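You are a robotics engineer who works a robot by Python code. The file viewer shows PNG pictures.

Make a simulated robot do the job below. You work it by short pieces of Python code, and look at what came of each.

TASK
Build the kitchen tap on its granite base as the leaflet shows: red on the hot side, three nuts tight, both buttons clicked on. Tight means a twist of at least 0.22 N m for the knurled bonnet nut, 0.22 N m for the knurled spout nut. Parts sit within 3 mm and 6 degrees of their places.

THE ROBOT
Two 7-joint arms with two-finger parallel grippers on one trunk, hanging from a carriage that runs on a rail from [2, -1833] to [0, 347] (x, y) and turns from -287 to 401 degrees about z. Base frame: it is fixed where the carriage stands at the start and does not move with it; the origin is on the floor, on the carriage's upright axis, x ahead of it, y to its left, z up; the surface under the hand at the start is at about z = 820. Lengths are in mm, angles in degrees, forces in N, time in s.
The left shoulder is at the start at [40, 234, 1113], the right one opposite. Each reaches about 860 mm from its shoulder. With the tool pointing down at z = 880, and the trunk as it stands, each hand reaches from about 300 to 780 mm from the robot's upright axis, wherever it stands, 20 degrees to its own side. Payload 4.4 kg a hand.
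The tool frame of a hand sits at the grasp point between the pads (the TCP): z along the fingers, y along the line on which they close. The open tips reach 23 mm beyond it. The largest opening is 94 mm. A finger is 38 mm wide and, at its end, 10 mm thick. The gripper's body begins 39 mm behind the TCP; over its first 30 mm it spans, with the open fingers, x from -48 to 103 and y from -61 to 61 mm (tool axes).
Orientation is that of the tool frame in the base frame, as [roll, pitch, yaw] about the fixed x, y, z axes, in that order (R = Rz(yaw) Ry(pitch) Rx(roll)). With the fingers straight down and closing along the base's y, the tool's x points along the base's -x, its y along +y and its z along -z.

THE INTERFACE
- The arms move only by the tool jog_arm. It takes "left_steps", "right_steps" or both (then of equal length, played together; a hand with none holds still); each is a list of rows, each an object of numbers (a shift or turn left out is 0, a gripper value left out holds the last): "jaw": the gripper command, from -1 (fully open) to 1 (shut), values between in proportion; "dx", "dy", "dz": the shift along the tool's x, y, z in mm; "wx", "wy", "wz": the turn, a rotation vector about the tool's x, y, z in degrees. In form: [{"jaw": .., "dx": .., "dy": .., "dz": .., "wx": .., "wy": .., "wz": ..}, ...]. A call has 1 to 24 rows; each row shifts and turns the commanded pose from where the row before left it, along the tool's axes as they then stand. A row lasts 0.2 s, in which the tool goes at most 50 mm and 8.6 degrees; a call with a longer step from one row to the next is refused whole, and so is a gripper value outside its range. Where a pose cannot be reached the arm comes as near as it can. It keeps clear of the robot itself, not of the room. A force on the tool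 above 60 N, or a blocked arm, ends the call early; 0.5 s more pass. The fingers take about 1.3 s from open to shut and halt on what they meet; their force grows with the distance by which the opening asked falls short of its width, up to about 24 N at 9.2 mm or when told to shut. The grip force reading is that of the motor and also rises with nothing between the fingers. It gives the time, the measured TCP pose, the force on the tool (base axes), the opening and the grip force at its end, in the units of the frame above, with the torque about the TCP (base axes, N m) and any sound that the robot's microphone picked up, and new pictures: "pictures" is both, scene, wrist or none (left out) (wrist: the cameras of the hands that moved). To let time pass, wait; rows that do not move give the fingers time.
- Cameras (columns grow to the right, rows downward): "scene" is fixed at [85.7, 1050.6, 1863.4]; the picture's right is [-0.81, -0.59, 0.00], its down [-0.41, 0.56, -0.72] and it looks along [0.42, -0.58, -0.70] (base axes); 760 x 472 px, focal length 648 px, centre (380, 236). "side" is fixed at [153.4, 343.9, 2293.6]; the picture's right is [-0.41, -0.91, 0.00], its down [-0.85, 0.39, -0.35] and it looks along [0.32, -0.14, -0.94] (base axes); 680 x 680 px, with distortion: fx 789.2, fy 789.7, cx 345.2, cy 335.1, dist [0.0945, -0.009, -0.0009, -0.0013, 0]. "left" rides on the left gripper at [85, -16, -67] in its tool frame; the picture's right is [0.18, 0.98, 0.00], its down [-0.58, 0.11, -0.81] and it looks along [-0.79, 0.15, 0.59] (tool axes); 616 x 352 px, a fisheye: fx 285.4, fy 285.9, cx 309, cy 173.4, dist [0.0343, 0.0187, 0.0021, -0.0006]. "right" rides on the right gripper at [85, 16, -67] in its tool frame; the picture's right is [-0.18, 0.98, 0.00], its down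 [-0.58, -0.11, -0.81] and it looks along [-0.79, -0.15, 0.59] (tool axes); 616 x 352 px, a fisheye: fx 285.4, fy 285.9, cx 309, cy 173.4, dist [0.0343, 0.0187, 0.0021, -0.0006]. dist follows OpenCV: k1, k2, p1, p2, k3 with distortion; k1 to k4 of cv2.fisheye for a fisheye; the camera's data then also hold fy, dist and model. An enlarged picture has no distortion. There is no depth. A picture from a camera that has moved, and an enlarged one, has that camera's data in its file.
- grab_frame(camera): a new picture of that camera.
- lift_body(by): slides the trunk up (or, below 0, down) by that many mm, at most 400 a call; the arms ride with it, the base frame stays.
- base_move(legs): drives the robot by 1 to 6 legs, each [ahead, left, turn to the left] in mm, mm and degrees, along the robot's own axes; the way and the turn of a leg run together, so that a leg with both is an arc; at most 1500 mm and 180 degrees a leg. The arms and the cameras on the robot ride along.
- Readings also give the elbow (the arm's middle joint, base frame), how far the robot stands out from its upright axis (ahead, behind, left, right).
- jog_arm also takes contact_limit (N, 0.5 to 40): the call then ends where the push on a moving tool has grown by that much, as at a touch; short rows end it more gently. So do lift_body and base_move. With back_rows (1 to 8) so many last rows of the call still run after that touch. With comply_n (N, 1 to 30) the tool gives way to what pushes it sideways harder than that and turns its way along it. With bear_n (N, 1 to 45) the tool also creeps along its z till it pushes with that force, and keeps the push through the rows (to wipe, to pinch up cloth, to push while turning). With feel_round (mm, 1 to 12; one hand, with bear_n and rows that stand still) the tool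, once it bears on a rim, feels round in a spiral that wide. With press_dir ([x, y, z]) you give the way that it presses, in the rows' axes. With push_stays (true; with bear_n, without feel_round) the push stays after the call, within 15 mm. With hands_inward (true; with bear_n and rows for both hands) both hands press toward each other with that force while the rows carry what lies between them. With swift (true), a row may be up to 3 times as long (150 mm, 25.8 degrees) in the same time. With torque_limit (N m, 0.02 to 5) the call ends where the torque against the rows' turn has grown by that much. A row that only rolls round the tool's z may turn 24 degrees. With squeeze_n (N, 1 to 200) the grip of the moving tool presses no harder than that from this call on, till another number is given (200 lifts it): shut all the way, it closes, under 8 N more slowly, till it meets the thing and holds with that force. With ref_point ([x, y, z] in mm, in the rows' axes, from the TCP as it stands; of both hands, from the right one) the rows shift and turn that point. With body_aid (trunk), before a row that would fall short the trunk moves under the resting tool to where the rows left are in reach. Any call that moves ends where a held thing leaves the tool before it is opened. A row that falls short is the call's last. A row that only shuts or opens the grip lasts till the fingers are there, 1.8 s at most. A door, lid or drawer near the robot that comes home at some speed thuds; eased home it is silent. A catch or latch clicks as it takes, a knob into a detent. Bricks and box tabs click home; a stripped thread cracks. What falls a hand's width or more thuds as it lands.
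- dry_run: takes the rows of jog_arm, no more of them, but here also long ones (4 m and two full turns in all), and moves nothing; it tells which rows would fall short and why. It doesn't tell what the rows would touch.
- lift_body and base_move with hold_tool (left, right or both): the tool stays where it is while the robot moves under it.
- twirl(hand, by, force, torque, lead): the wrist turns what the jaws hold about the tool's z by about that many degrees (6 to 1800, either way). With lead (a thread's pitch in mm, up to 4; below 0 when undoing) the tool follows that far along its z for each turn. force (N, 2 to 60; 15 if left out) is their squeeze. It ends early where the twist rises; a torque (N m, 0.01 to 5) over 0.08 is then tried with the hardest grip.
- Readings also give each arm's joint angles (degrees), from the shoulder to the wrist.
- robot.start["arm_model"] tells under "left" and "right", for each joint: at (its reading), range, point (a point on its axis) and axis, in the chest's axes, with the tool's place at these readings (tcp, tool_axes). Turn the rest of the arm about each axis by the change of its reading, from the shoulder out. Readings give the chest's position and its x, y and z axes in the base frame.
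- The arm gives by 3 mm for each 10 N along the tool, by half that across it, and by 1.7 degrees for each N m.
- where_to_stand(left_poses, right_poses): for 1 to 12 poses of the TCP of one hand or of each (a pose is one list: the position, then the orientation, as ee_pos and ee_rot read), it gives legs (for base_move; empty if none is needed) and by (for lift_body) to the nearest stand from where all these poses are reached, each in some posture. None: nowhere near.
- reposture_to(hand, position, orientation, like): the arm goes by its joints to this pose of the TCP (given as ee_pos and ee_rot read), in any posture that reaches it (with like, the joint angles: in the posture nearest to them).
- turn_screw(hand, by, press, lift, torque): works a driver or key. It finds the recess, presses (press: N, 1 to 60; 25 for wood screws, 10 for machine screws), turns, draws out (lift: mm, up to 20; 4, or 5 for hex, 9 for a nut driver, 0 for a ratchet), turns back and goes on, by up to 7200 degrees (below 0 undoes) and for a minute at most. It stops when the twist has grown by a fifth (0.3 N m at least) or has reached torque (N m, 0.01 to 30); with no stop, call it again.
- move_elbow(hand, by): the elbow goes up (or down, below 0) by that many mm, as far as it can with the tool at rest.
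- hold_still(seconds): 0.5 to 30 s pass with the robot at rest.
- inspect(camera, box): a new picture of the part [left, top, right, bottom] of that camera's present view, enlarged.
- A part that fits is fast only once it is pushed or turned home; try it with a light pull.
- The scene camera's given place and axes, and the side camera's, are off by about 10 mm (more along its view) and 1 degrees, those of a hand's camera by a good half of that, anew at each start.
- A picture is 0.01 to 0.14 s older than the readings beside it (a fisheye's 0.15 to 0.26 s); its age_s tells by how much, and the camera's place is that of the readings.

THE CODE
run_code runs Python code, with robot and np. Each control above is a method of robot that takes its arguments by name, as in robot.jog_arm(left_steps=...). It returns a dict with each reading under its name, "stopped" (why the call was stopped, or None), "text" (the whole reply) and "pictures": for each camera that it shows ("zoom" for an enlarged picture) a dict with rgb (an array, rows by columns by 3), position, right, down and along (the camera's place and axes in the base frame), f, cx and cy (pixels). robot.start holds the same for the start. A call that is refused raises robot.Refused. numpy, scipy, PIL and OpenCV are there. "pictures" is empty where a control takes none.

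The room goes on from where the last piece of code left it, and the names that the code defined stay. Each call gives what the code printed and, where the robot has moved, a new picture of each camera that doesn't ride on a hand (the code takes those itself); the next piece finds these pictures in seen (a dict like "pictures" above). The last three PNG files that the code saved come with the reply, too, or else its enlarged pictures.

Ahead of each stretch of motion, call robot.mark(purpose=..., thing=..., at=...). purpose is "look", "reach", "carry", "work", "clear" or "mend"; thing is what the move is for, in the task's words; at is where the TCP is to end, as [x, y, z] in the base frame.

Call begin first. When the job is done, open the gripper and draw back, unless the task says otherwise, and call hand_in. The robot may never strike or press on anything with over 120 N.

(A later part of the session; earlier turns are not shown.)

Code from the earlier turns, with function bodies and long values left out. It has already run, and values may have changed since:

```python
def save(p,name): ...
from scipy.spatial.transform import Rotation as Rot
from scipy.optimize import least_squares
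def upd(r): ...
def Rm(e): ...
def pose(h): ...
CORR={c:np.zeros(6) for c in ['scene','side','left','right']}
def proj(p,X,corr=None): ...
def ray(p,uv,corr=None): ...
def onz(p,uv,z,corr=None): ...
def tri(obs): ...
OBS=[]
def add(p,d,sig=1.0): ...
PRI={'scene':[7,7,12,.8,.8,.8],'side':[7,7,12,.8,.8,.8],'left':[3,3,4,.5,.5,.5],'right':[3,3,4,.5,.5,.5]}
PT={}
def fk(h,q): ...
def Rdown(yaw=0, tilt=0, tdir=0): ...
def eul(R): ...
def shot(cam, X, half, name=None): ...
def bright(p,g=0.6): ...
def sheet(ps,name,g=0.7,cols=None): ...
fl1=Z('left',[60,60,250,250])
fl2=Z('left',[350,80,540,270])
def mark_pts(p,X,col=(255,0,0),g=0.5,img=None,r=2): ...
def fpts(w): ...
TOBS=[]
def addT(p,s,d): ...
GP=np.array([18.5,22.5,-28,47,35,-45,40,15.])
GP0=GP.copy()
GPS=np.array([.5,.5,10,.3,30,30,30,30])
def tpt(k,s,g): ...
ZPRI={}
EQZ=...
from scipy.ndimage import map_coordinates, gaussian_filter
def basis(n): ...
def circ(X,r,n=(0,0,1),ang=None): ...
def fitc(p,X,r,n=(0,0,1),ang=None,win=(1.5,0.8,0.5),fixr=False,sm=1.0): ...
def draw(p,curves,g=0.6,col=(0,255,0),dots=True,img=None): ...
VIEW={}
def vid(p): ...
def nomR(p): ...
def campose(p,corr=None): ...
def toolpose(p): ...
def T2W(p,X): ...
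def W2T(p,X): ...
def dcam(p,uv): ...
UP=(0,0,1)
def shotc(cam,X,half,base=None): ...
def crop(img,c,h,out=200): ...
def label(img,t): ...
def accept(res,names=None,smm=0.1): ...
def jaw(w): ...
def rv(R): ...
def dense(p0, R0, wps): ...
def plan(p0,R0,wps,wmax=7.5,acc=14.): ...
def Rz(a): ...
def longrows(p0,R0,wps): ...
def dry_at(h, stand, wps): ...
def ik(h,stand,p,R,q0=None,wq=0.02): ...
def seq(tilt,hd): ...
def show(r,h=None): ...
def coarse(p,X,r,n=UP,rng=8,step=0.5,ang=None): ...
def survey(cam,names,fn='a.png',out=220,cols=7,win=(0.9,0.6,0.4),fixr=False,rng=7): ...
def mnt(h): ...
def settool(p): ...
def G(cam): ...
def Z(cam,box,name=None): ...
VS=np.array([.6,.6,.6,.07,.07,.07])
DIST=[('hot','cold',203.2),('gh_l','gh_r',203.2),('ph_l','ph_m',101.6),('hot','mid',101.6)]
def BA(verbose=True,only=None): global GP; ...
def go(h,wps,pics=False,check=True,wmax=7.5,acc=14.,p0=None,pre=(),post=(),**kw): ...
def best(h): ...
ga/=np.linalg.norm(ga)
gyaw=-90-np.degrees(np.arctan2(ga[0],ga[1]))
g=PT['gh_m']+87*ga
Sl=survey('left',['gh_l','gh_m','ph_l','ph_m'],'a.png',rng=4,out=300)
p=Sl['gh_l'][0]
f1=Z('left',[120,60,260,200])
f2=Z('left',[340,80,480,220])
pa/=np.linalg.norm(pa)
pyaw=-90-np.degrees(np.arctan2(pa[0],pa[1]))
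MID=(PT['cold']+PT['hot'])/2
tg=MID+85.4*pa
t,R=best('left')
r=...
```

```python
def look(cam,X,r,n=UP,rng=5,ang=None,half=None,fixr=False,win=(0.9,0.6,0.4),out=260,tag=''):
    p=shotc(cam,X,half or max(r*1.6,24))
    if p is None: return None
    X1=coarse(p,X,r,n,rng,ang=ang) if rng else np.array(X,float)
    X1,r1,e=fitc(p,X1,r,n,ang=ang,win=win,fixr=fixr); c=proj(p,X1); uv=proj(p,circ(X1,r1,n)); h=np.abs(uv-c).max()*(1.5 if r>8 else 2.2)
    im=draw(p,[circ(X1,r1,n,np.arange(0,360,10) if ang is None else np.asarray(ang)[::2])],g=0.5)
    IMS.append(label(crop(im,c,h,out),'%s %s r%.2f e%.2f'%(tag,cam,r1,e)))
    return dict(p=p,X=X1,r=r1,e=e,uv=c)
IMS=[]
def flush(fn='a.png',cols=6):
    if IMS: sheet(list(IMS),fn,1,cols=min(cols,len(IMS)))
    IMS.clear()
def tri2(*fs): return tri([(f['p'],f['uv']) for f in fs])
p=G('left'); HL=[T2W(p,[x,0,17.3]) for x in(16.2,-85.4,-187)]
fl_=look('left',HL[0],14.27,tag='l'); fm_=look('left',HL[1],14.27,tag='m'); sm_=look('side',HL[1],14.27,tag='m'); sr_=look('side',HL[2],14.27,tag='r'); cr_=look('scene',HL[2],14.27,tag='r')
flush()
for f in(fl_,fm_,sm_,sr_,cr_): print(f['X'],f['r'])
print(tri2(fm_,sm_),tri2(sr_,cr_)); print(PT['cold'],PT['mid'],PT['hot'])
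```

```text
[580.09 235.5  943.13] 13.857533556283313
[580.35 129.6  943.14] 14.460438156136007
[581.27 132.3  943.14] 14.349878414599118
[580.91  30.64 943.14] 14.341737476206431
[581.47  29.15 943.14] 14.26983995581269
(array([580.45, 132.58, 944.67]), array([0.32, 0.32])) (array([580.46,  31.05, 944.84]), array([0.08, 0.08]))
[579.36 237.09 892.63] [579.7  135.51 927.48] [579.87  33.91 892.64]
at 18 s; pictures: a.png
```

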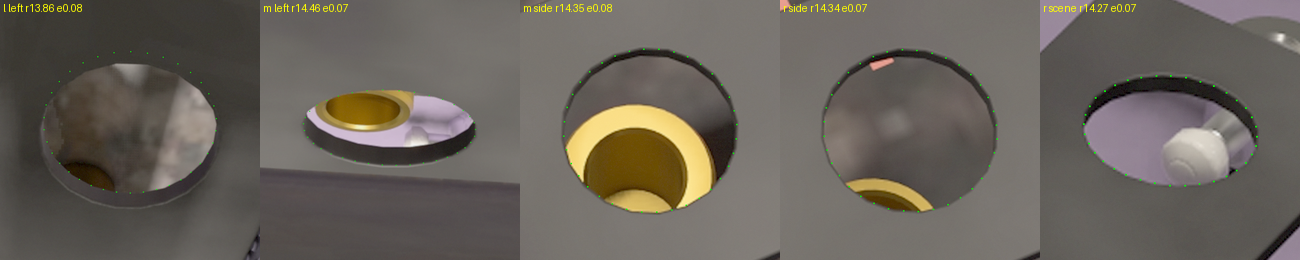

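```python
fl_=look('left',[580.5,234.2,944.7],14.27,tag='l',rng=1); fm_=look('left',[580.5,132.6,944.7],14.27,tag='m',rng=1); flush('b.png')
print(fl_['X'],fl_['r'],fm_['X'],fm_['r'],W2T(fl_['p'],fl_['X']),W2T(fl_['p'],fm_['X']))
hm=onz(sm_['p'],sm_['uv'],944.8); hr=onz(sr_['p'],sr_['uv'],944.8); print(hm,hr)
def az(v): return np.degrees(np.arctan2(v[1],v[0]))
print(az(hm-hr),az(fl_['X']-fm_['X']),az(pa))
def nudge(h,d=(0,0,0),w=(0,0,0),about=None,v=14,**kw):
    # relative move in base axes; w: rotation vector (deg) about the point 'about'
    t,R=best(h); Q=Rot.from_rotvec(np.radians(w)).as_matrix(); c=t if about is None else np.array(about,float)
    return go(h,[dict(p=c+Q@(t-c)+np.array(d,float),R=Q@R,v=v)],p0=(t,R),**kw)
```

```text
[580.24 234.06 944.7 ] 14.35861122377577 [580.1  132.92 944.7 ] 14.160591892691237 [16.37 -0.17 15.73] [-84.77  -0.92  15.73]
[580.75 132.56 944.8 ] [580.39  31.03 944.8 ]
89.79939897074853 89.92175094745531 90.14196706208546
at 18 s; pictures: b.png
```

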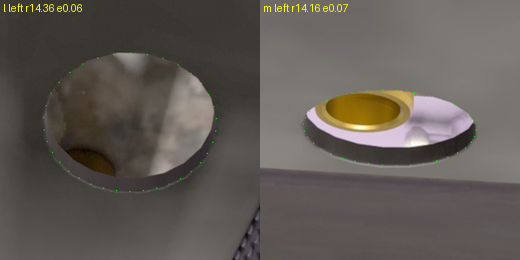

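```python
r=nudge('left',d=(-1.1,2.95,-11),w=(0,0,0.29),about=hm)
sm_=look('side',[579.7,135.5,933.8],14.27,tag='m',rng=2); sr_=look('side',[579.9,33.9,933.8],14.27,tag='r',rng=3); cr_=look('scene',[579.9,33.9,933.8],14.27,tag='r',rng=3)
flush(); hr,e=tri2(sr_,cr_); hm=onz(sm_['p'],sm_['uv'],hr[2]); print(hm,hr,e,az(hm-hr))
```

```text
t 18.6 left pos [578.7 222.3 948. ] rot [179.9   0.   90.4] F [-0.3  0.  -0.3] T [ 0.05 -0.01  0.03] w 55.7 gf 16.6 q [ 76. 105. -70. 125.  97. -94.   4.]
  >> ["left joints allow a turn about the tool's z of: [170.0, -160.0]"]
  rows 2 err [-0.51  1.2  -1.21] [ 0.   -0.01 -0.26] cam err [ 0.22  0.69 -0.8 ] [ 0.07  0.02 -0.29]
[578.6  136.02 932.81] [578.2   34.37 932.81] [0.04 0.04] 89.77795744305233
at 19 s; pictures: scene, side, a.png
```

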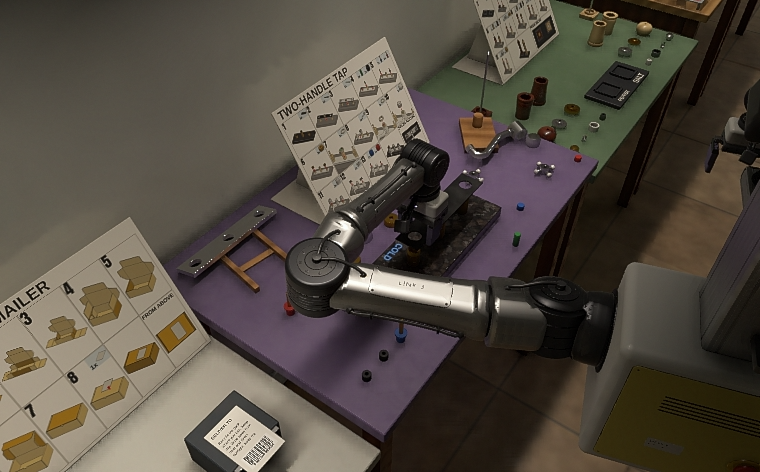

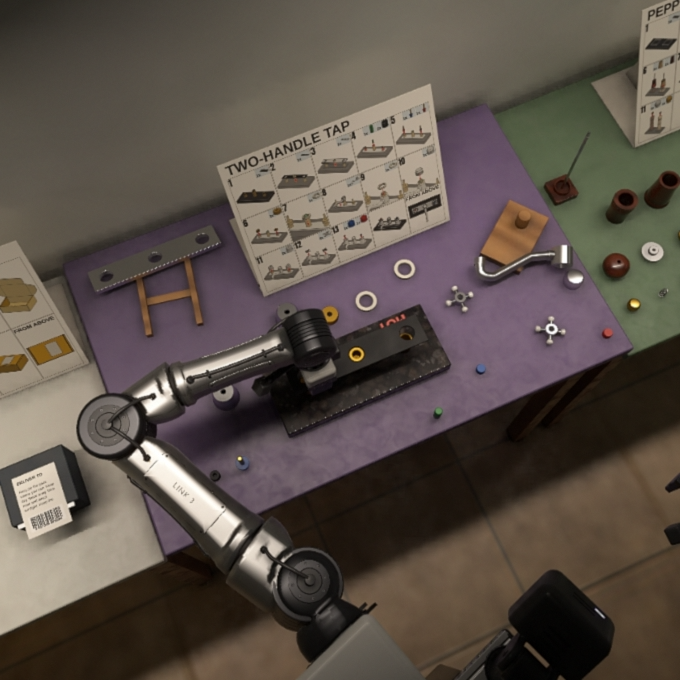

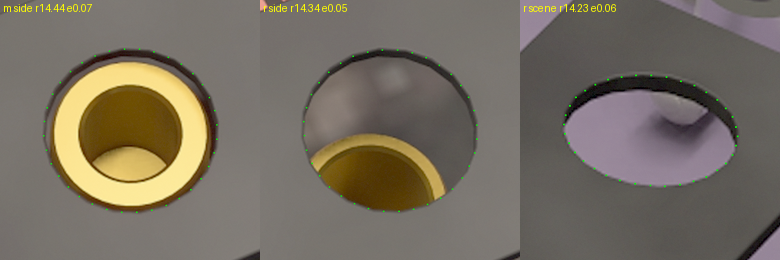

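```python
def rel(h,steps,about=None,extra=None,**kw):
    # steps: list of (d, w) or d in base axes, one row each
    t,R=best(h); rows=[]; c=None if about is None else np.array(about,float)
    for s in steps:
        if isinstance(s,dict): rows.append(s); continue
        d,w=(s if len(s)==2 else (s,(0,0,0))); Q=Rot.from_rotvec(np.radians(w)).as_matrix(); cc=t if c is None else c
        t1=cc+Q@(t-cc)+np.array(d,float); R1=Q@R
        rows.append({k:round(float(x),3) for k,x in zip(['dx','dy','dz','wx','wy','wz'],np.r_[R.T@(t1-t),rv(R.T@R1)])}); t,R=t1,R1
        if c is not None: c=c+np.array(d,float)
    r=show(robot.jog_arm(**{h+'_steps':rows},**kw),h); b=best(h); print('  err',b[0]-t,rv(b[1]@R.T)); return r
r=rel('left',[((1.0,-0.45,0),(0,0,0.4)),(0,0,-2),(0,0,-4),(0,0,-6),(0,0,-10),(0,0,-8),(0,0,-3)],about=hm,contact_limit=4)
sm_=look('side',[579.7,135.5,900],14.27,tag='m',rng=2); sr_=look('side',[579.9,33.9,900],14.27,tag='r',rng=3); cr_=look('scene',[579.9,33.9,900],14.27,tag='r',rng=3); fl_=look('left',[579.4,237.1,900],14.27,rng=2); fc=look('left',PT['cold'],10.7,rng=2)
flush(); hr,e=tri2(sr_,cr_); hm=onz(sm_['p'],sm_['uv'],hr[2]); print(hm,hr,e,az(hm-hr),fl_['X'],fc['X'])
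```

```text
t 20.7 left pos [578.7 222.1 916.5] rot [179.7   0.3  90.9] F [ 0.  -1.8 -0.1] T [ 0.04 -0.02 -0.03] w 55.7 gf 16.3 q [ 74. 105. -74. 126.  93. -88.   4.]
  >> ["left joints allow a turn about the tool's z of: [170.0, -160.0]"]
  err [-0.31  0.38  0.61] [-0.36 -0.26  0.12]
[578.59 136.53 902.89] [579.43  34.85 902.89] [0.05 0.05] 90.47130718549583 [579.12 238.72 900.  ] [579.33 237.68 892.63]
at 21 s; pictures: scene, side, a.png
```

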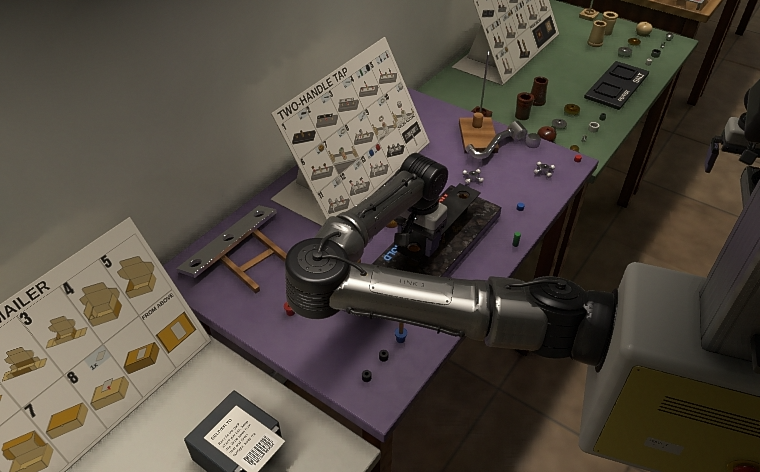

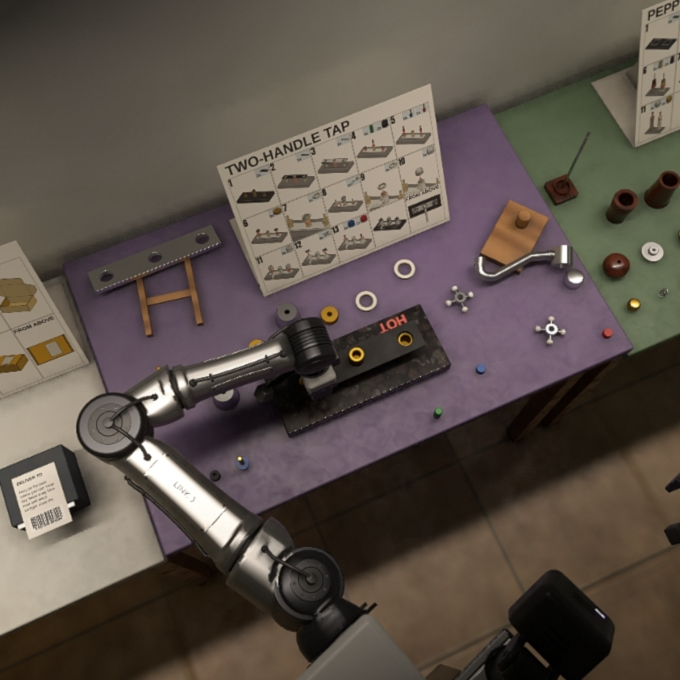

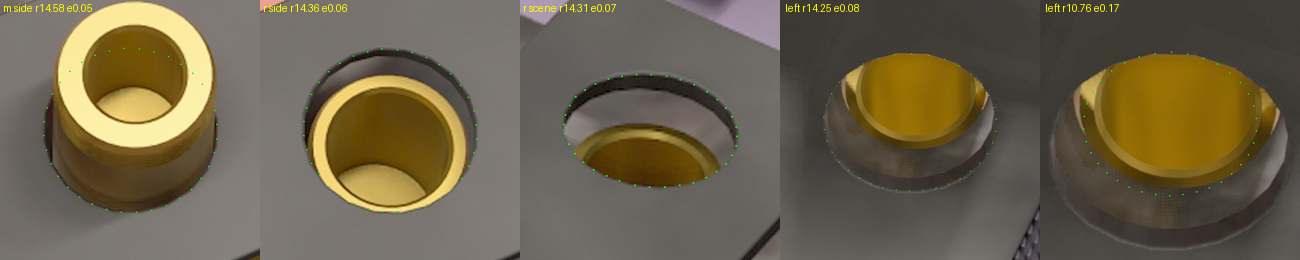

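```python
r=rel('left',[(0.6,-0.7,-2),(0,0,-4),(0,0,-5),(0,0,-10),(0,0,-10),(0,0,-7),(0,0,-3),(0,0,-2),(0,0,-1.5)],contact_limit=5)
a=Z('left',[150,20,470,260],'a.png'); b=shot('scene',[580,60,870],60); save(bright(b),'b.png')
```

```text
t 23.6 left pos [578.7 221.2 875. ] rot [180.    0.   90.8] F [-0.5  0.   0.3] T [0.06 0.01 0.01] w 55.7 gf 16.3 q [ 70. 105. -78. 126.  90. -81.   5.]
STOPPED stopped in row 9 (left hand): the force on the tool changed by as much as was asked; the commanded pose now lies on the row's line, as far along as the tool got
  >> ["left joints allow a turn about the tool's z of: [170.0, -160.0]", "stopped in row 9 (left hand): the force on the tool changed by as much as was asked; the commanded pose now lies on the row's line, as far along as the tool got"]
  err [-0.79 -0.4   4.  ] [ 0.29  0.31 -0.09]
at 24 s; pictures: scene, side, a.png, b.png
```

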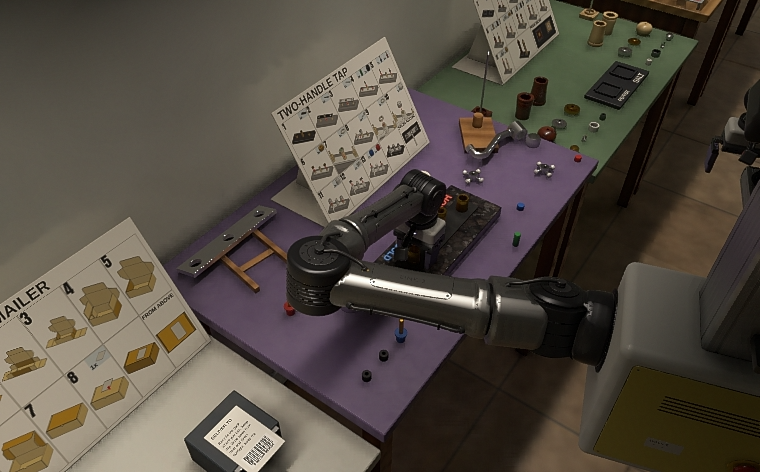

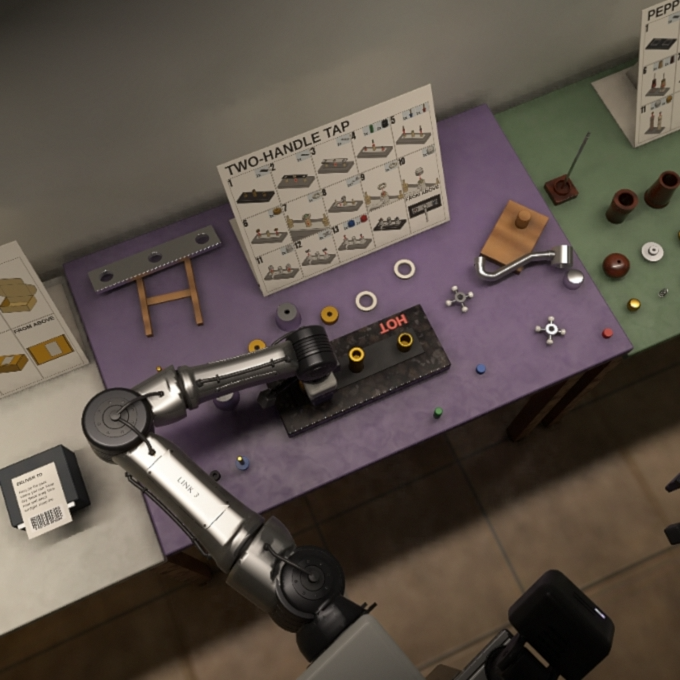

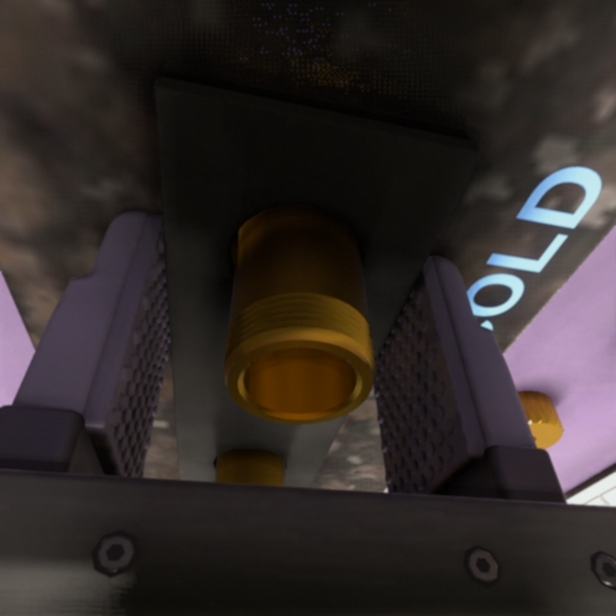

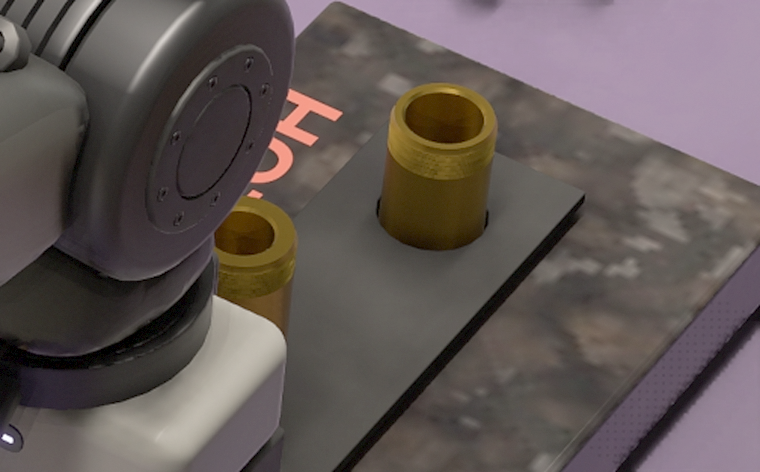

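```python
print({k:PT[k] for k in PT if k.startswith('p')})
robot.mark(purpose='clear',thing='gasket',at=[579,221,950])
r=show(robot.jog_arm(left_steps=[{'jaw':jaw(68)}]),'left')
t,R=best('left')
robot.mark(purpose='reach',thing='deck plate',at=[940,410,850])
r=go('left',[dict(p=t+[0,0,80],v=35,r=45),dict(p=[720,390,960],w=94,v=48,r=80),dict(p=[915,410,905],R=Rdown(-88,3,0),v=48)],p0=(t,R))
save(bright(G('left'),.7),'a.png'); b=shot('scene',[580,136,860],110); save(bright(b),'b.png')
```

```text
{'p_fl': array([981.22, 542.88, 843.6 ]), 'p_fr': array([990.6 , 279.09, 829.34]), 'p_nl': array([927.47, 539.71, 857.7 ]), 'p_nr': array([938.52, 276.64, 841.89]), 'ph_l': array([955.26, 511.46, 849.59]), 'ph_m': array([959.45, 410.11, 844.  ]), 'ph_r': array([963.8 , 308.75, 838.57])}
t 25.0 left pos [578.9 222.4 875.8] rot [180.    0.   90.8] F [ 0.2 -1.3  0.8] T [0.01 0.05 0.05] w 67.8 gf 0.0 q [ 70. 105. -78. 126.  90. -81.   5.]
  >> ["left joints allow a turn about the tool's z of: [170.0, -160.0]"]
t 28.2 left pos [910.9 408.5 905.7] rot [176.8   0.1  92.1] F [0.  1.5 0.5] T [ 0.03 -0.02  0.02] w 93.5 gf 0.1 q [ 75.  97. -78.  46.  92. -86. -66.]
  >> ["left joints allow a turn about the tool's z of: [100.0, -230.0]"]
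  rows 14 err [-4.1 -1.5  0.7] [ 0.01 -0.2   0.1 ] cam err [-3.48 -1.94 -0.05] [ 0.08 -0.24  0.15]
at 28 s; pictures: scene, side, a.png, b.png
```

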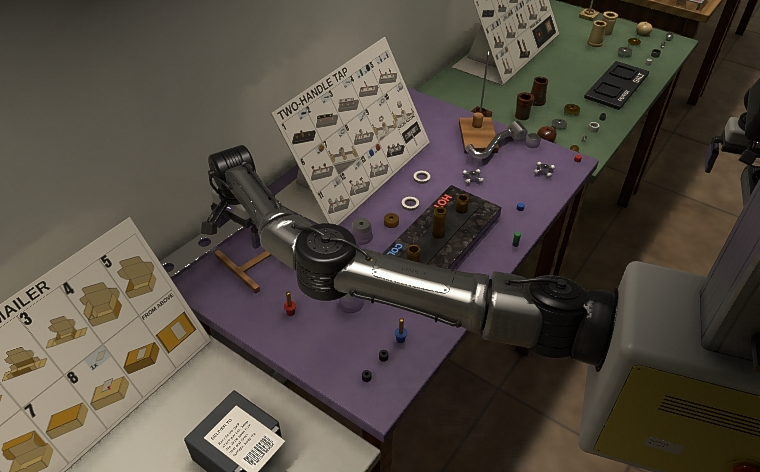

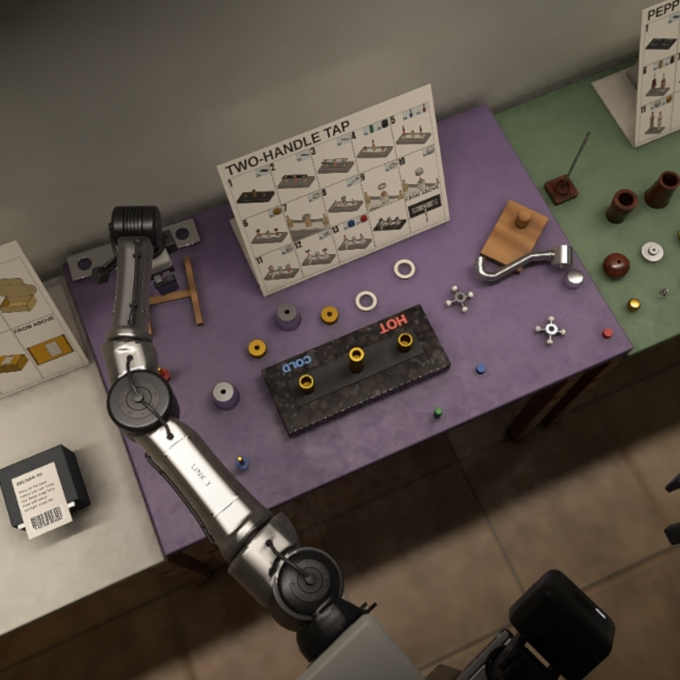

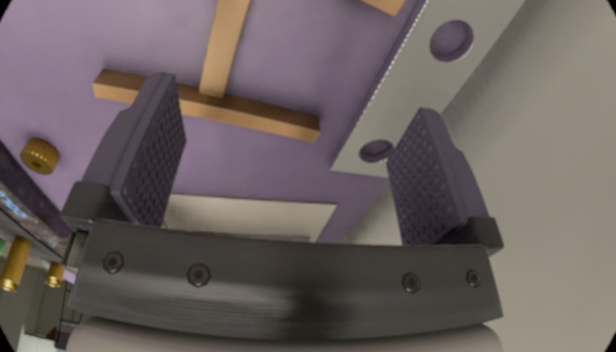

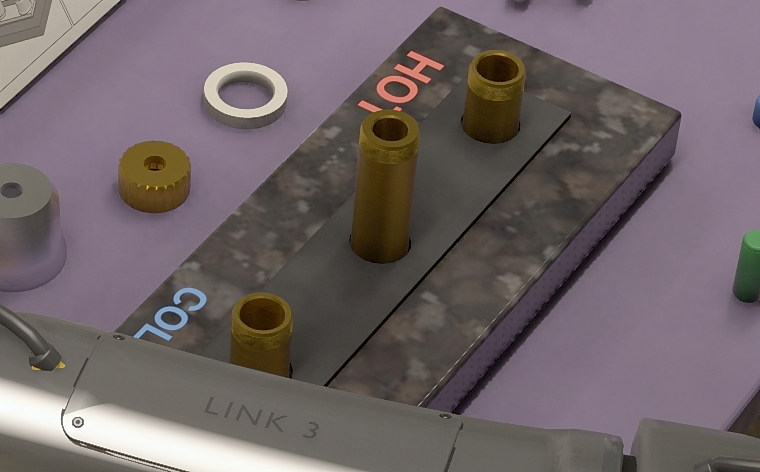

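```python
print(r['text'])
a=Z('side',[50,195,230,345]); b=Z('scene',[145,185,295,305]); sheet([a,b],'a.png',0.6)
c=Z('left',[300,0,560,220]); d=Z('left',[310,100,410,200]); sheet([c,d],'b.png',0.7)
```

```text
t: 28.2
left_ee_pos: [910.9, 408.5, 905.7]
left_ee_rot: [176.8, 0.1, 92.1]
left_force: [0.0, 1.5, 0.5]
left_wrist_torque: [0.03, -0.02, 0.02]
left_grip_width: 93.5
left_gripper_force: 0.1
left_joint angles: [75.1, 96.9, -78.5, 46.4, 92.3, -85.9, -65.8]
left_elbow: [590.9, 503.7, 1072.8]
right_ee_pos: [102.2, -239.7, 1036.6]
right_ee_rot: [180.0, 0.0, 107.6]
right_force: [0.6, -0.5, 0.0]
right_wrist_torque: [0.02, 0.03, 0.0]
right_grip_width: 93.7
right_gripper_force: 0.0
right_joint angles: [88.1, 16.9, -63.3, 77.8, 82.1, -115.1, 58.7]
right_elbow: [-176.7, -139.8, 1062.3]
left joints allow a turn about the tool's z of: [100.0, -230.0]
trunk travel left (down, up): [-197.0, 573.0]
robot x, y, heading: [-4.2, 340.5, -72.4]
stands out: [641.0, 94.0, 953.0, 399.0]
chest position: [-0.4, 343.2, 1062.3]
chest axes: [[0.3025, -0.9531, 0.0], [0.9531, 0.3025, 0.0], [0.0, 0.0, 1.0]]
at 28 s; pictures: a.png, b.png
```

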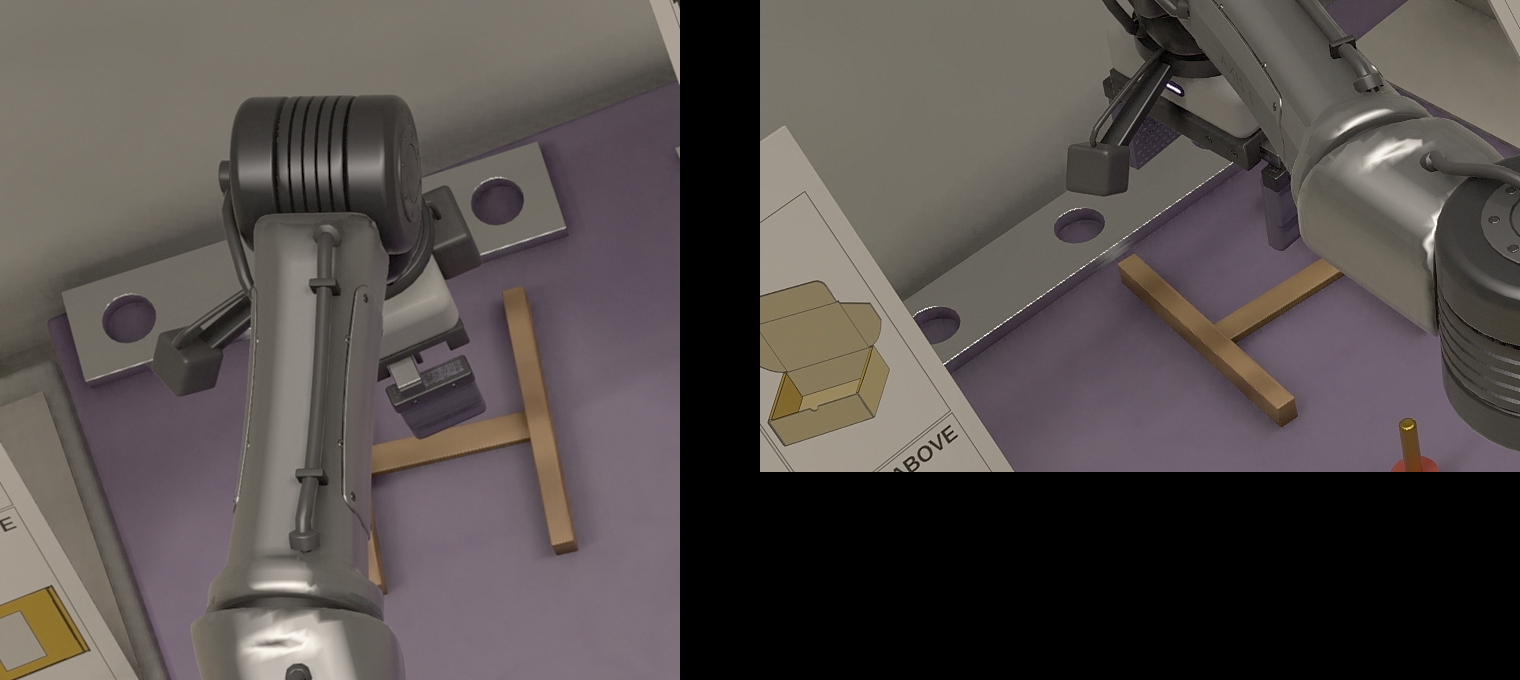

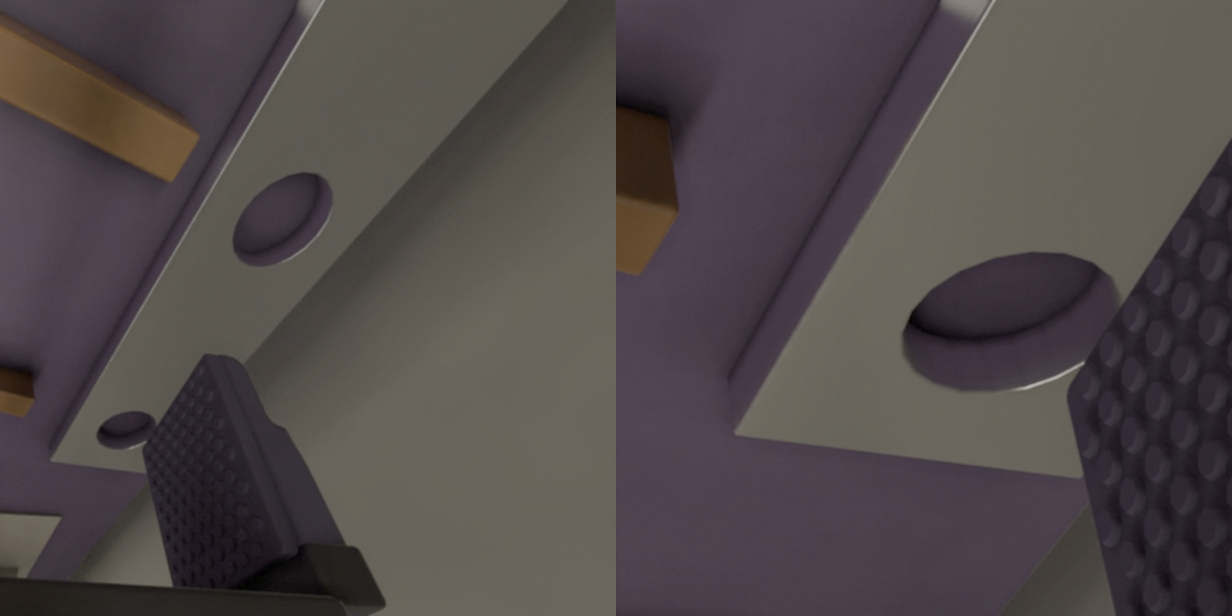

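```python
pA,pB,pC,pD=a,b,c,d
Xr,e=tri([(pA,(497,201)),(pD,(1010-616,322))]); print(Xr,e)
Xm,e=tri([(pB,(1079-760,225)),(pC,(283,219))]); print(Xm,e)
Xl,e=tri([(pA,(129,318)),(pB,(935-760,324))]); print(Xl,e)
f1=look('side',Xr,14.27,rng=3);f2=look('left',Xr,14.27,rng=3);f3=look('scene',Xm,14.27,rng=3);f4=look('left',Xm,14.27,rng=3);f5=look('side',Xl,14.27,rng=3); flush()
print(tri2(f1,f2),tri2(f3,f4))
z=tri2(f3,f4)[0][2]
print('holes',onz(f1['p'],f1['uv'],z),onz(f3['p'],f3['uv'],z),onz(f5['p'],f5['uv'],z))
print('corners',onz(pA,[(63,291),(85,381),(567,229),(538,143)],z))
print('table far edge',onz(pA,[(50,320),(560,121),(675,83)],822))
print('rails',onz(pA,[(503,292),(524,287),(553,545),(576,540)],837),onz(pB,[(1118-760,263),(1133-760,256),(1281-760,410),(1297-760,402)],837))
print('crossbar',onz(pA,[(527,413),(529,438),(375,444),(375,470)],828))
w=Z('side',[0,100,260,360]); w2=Z('scene',[0,60,330,290]); sheet([w,w2],'b.png',0.55)
```

```text
[992.02 341.81 832.73] [2.1 2.1]
[1008.46  438.44  821.02] [2.81 2.81]
[1009.82  544.61  830.22] [0.32 0.32]
(array([991.69, 341.74, 833.2 ]), array([1.83, 1.83])) (array([1013.84,  434.76,  814.35]), array([2.79, 2.79]))
holes [1004.62  341.94  814.35] [1017.19  435.13  814.35] [1018.3   546.74  814.35]
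corners [[1048.61  574.37  814.35]
 [ 992.65  579.23  814.35]
 [ 973.48  313.05  814.35]
 [1029.53  309.34  814.35]]
table far edge [[1030.27  584.56  822.  ]
 [1032.93  293.82  822.  ]
 [1029.52  227.74  822.  ]]
rails [[939.64 357.47 837.  ]
 [937.89 346.28 837.  ]
 [793.37 382.88 837.  ]
 [791.17 371.11 837.  ]] [[957.71 456.41 837.  ]
 [954.95 447.6  837.  ]
 [808.64 482.04 837.  ]
 [805.69 472.94 837.  ]]
crossbar [[872.91 369.95 828.  ]
 [859.02 373.88 828.  ]
 [888.51 448.8  828.  ]
 [874.51 453.61 828.  ]]
at 28 s; pictures: a.png, b.png
```

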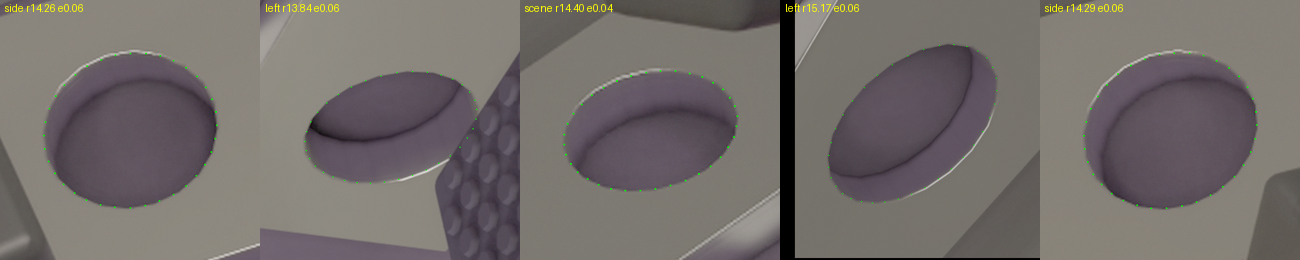

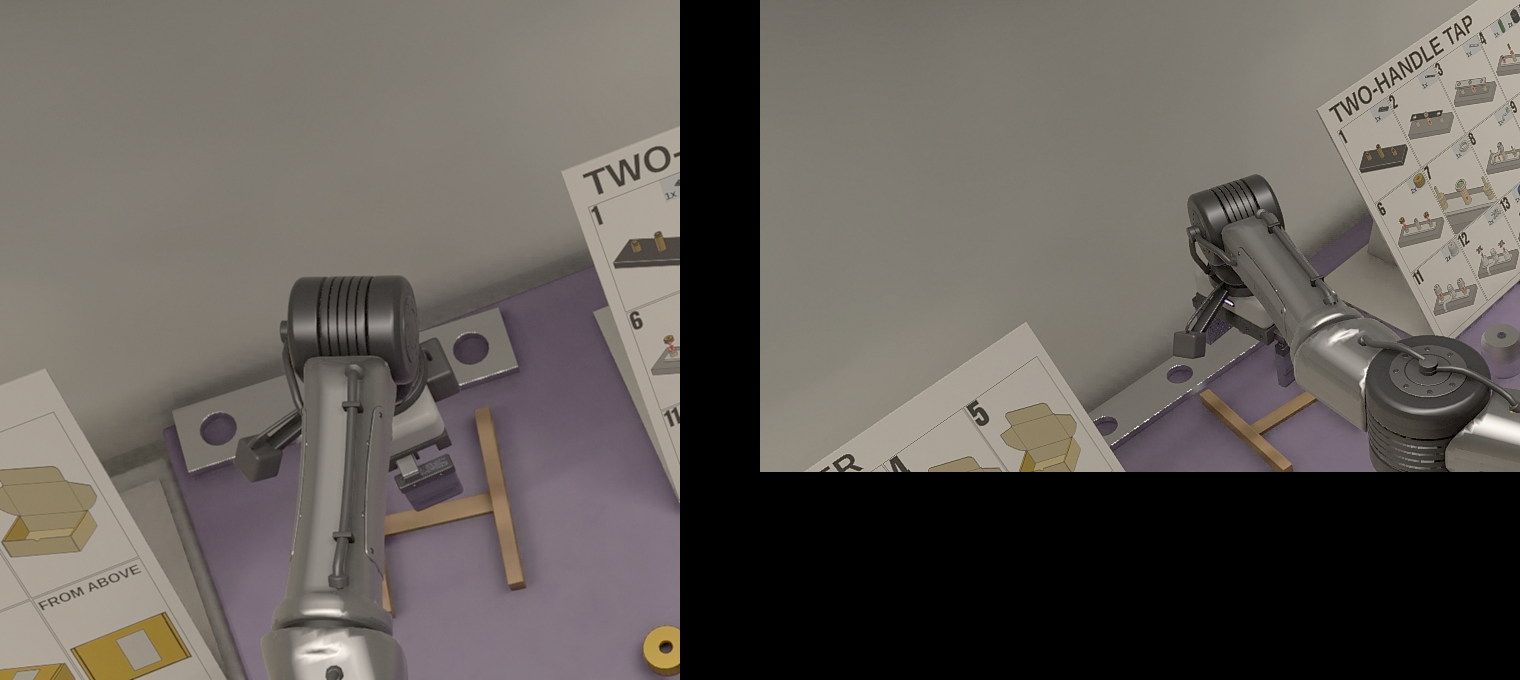

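```python
q=G('left'); print(q['position'],q['tool'][0],pC['position'],f2['p']['position'])
ws=Z('side',[0,0,420,260]); wc=Z('scene',[0,0,400,250]); wl=Z('left',[470,0,616,300])
def samp(p,X):
    uv=proj(p,X); H,W=p['rgb'].shape[:2]; g=np.log(p['rgb'].astype(float).mean(2)+5)
    return map_coordinates(g,[uv[...,1]-.5,uv[...,0]-.5],order=1,mode='nearest'),(uv[...,0]>0)&(uv[...,0]<W)&(uv[...,1]>0)&(uv[...,1]<H)
Y,Zz=np.meshgrid(np.arange(330,640,2.),np.arange(1180,1500,2.))
out=[]
for xw in np.arange(1020,1140,5):
    X=np.stack([np.full_like(Y,xw),Y,Zz],-1); A,ma=samp(ws,X); B,mb=samp(wc,X); m=ma&mb
    bp=lambda I:gaussian_filter(I,3)-gaussian_filter(I,10)
    from scipy.ndimage import binary_erosion
    m=binary_erosion(m,iterations=15); A=bp(A)[m];B=bp(B)[m]; out.append((xw,round(np.corrcoef(A,B)[0,1],2),m.sum()))
print(out)
sheet([ws,wc],'a.png',0.6)
def ontool(p,uv,ax,val):
    o,d=ray(p,uv); t,R=toolpose(p); o=(o-t)@R; d=d@R; return o+d*((val-o[ax])/d[...,ax])[...,None]
print(ontool(fl1,[(178,490)],0,25.5),ontool(fl2,[(1005-616,503)],0,25.5))
```

```text
[888.6 492.3 970.7] [911.52 408.06 904.95] [888.6 492.3 970.7] [888.6 492.3 970.7]
[(np.int64(1020), np.float64(0.27), np.int64(4679)), (np.int64(1025), np.float64(0.35), np.int64(4593)), (np.int64(1030), np.float64(0.54), np.int64(4506)), (np.int64(1035), np.float64(0.61), np.int64(4422)), (np.int64(1040), np.float64(0.73), np.int64(4338)), (np.int64(1045), np.float64(0.81), np.int64(4254)), (np.int64(1050), np.float64(0.82), np.int64(4172)), (np.int64(1055), np.float64(0.81), np.int64(4089)), (np.int64(1060), np.float64(0.76), np.int64(4009)), (np.int64(1065), np.float64(0.72), np.int64(3928)), (np.int64(1070), np.float64(0.66), np.int64(3847)), (np.int64(1075), np.float64(0.58), np.int64(3770)), (np.int64(1080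), np.float64(0.53), np.int64(3690)), (np.int64(1085), np.float64(0.42), np.int64(3615)), (np.int64(1090), np.float64(0.44), np.int64(3537)), (np.int64(1095), np.float64(0.38), np.int64(3462)), (np.int64(1100), np.float64(0.32), np.int64(3387)), (np.int64(1105), np.float64(0.27), np.int64(3312)), (np.int64(1110), np.float64(0.18), np.int64(3240)), (np.int64(1115), np.float64(0.13), np.int64(3166)), (np.int64(1120), np.float64(0.07), np.int64(3096)), (np.int64(1125), np.float64(-0.0), np.int64(3025)), (np.int64(1130), np.float64(-0.13), np.int64(2953)), (np.int64(1135), np.float64(-0.28), np.int64(2885))]
[[ 25.5  -47.38 -40.05]] [[ 25.5   47.27 -39.87]]
at 28 s; pictures: a.png
```

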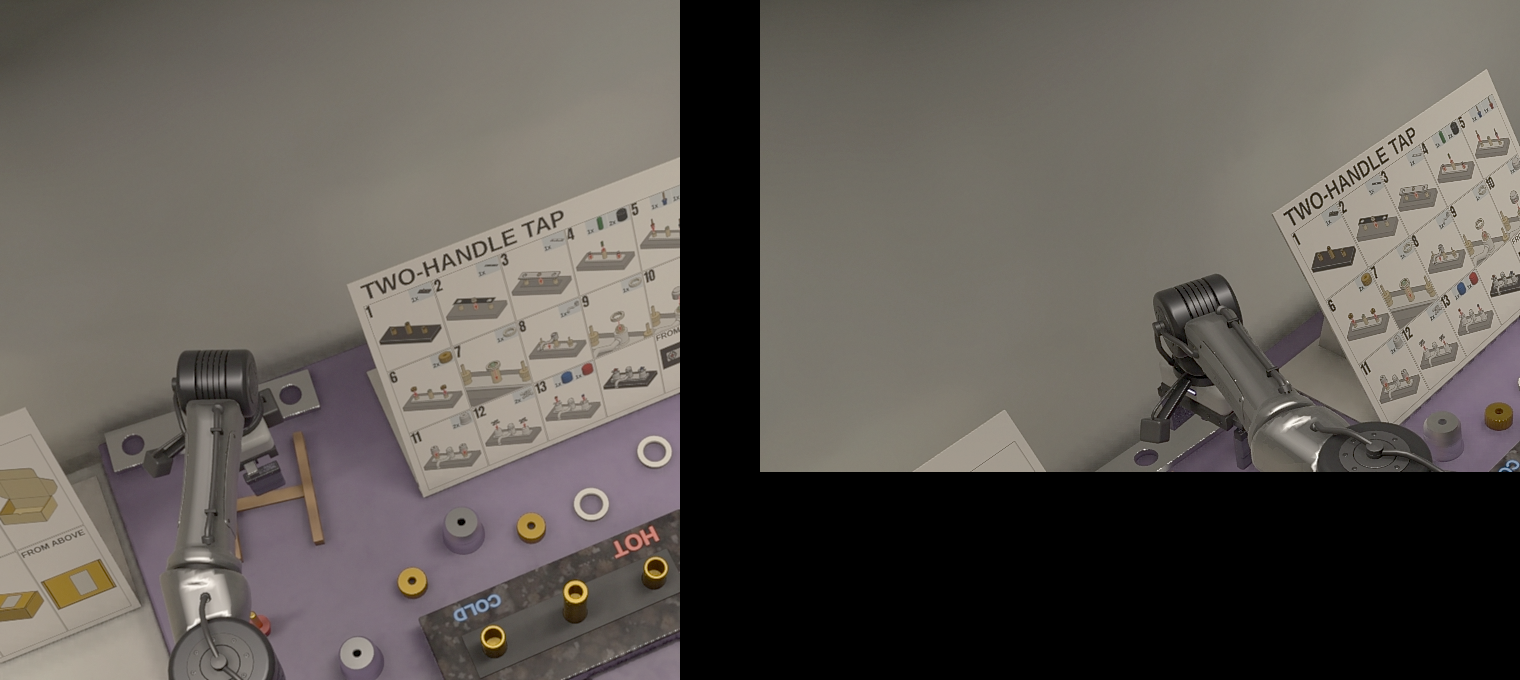

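```python
print('before',onz(f2['p'],f2['uv'],832),onz(f4['p'],f4['uv'],832),'side/scene',onz(f1['p'],f1['uv'],832),onz(f3['p'],f3['uv'],832),onz(f5['p'],f5['uv'],832))
r=show(robot.hold_still(seconds=0.5),'left'); q=G('left'); print(q['tool'][0])
Xr,Xm,Xl=onz(f1['p'],f1['uv'],832),onz(f3['p'],f3['uv'],832),onz(f5['p'],f5['uv'],832)
f1=look('side',Xr,14.27,rng=5);f2=look('left',Xr,14.27,rng=6);f3=look('scene',Xm,14.27,rng=5);f4=look('left',Xm,14.27,rng=6);f5=look('side',Xl,14.27,rng=5); flush()
for f in(f1,f2,f3,f4,f5): print(f['X'],f['r'],f['e'])
print(tri2(f1,f2),tri2(f3,f4))
```

```text
before [990.33 341.22 832.  ] [997.15 440.25 832.  ] side/scene [994.48 341.95 832.  ] [1001.47  445.59  832.  ] [1008.   544.3  832. ]
t 28.8 left pos [910.8 408.3 905.7] rot [176.7   0.1  92.1] F [ 0.  -0.2 -0.4] T [ 0.02  0.02 -0.03] w 93.5 gf 0.1 q [ 75.  97. -78.  47.  92. -86. -66.]
[911.41 407.79 904.95]
[999.86 348.53 832.  ] 14.272961545366071 0.0635040618809594
[996.88 336.33 832.  ] 13.941882093818304 0.20751713236775318
[1005.86  451.17  832.  ] 14.235149510260596 0.050614179767092066
[1004.98  451.13  832.  ] 13.98677354399345 0.04760054087464877
[1013.12  550.88  832.  ] 14.267013711291 0.04756911748252582
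(array([990.81, 348.17, 843.4 ]), array([2.15, 2.15])) (array([1005.67,  451.06,  831.7 ]), array([0.35, 0.35]))
at 29 s; pictures: scene, side, a.png
```

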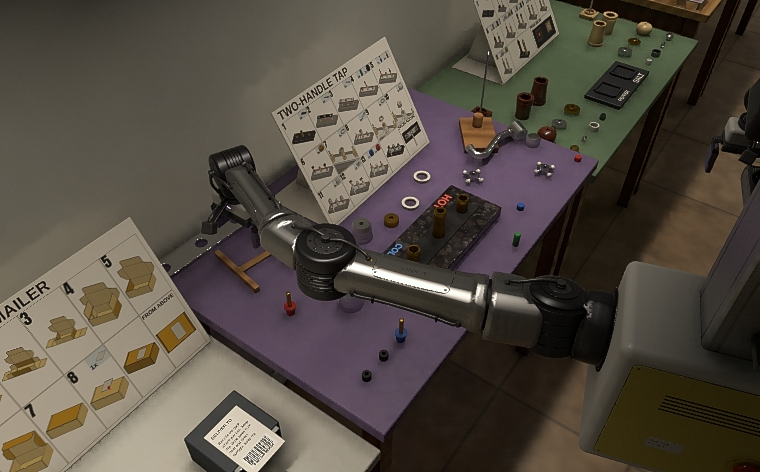

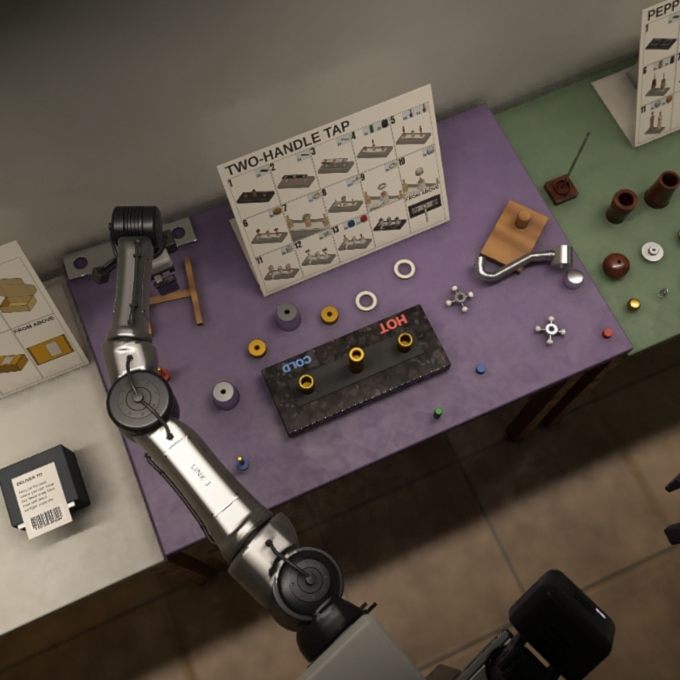

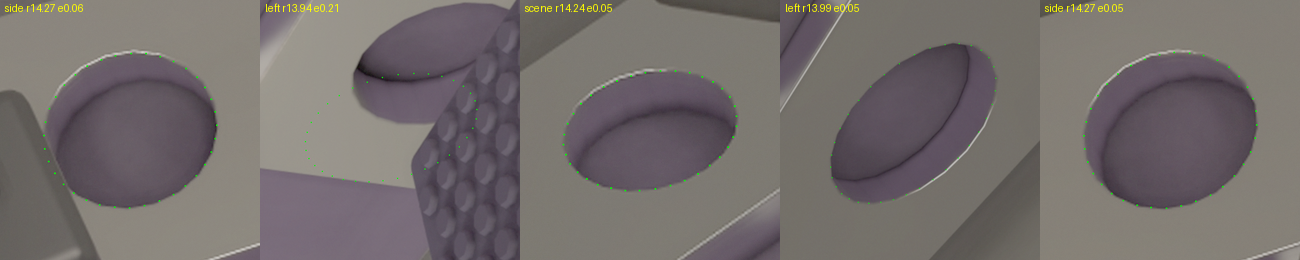

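```python
def Rlean(yaw,th,ph):
    return Rot.from_euler('x',ph,degrees=True).as_matrix()@Rot.from_euler('y',-th,degrees=True).as_matrix()@Rdown(yaw)
RH=Rlean(-92,30,18); print(RH)
CT=np.array([-19,-10,23.])
tp=np.array([1001,447,846.])-RH@CT; print(tp,tp-162*RH[:,2])
robot.mark(purpose='mend',thing='deck plate',at=[float(x) for x in tp-[0,0,18]])
r=go('left',[dict(p=tp+[-25,-8,25],R=Rlean(-91,22,13),w=0,v=35,r=20),dict(p=tp,R=RH,v=25)],p0=best('left'),squeeze_n=200,post=[{}])
a=Z('side',[50,195,230,345]); b=Z('scene',[145,185,295,305]); sheet([a,b],'a.png',0.6)
c=Z('left',[170,20,450,260]); save(bright(c),'b.png')
```

```text
[[ 0.03  0.87  0.5 ]
 [ 0.95 -0.19  0.27]
 [ 0.33  0.46 -0.82]]
[998.73 456.93 875.77] [ 917.73  413.57 1009.2 ]
t 31.1 left pos [1000.5  458.3  874.6] rot [150.7 -19.2  88. ] F [-0.9 -0.1 -0.4] T [ 0.01 -0.01 -0.01] w 0.0 gf 14.4 q [ 66.  90. -84.  33.  78. -57. -73.]
  >> ["left joints allow a turn about the tool's z of: [100.0, -240.0]"]
  rows 9 err [ 1.77  1.37 -1.17] [ 0.21  0.11 -0.13] cam err [ 2.19  0.97 -2.16] [ 0.2   0.14 -0.15]
at 31 s; pictures: scene, side, a.png, b.png
```

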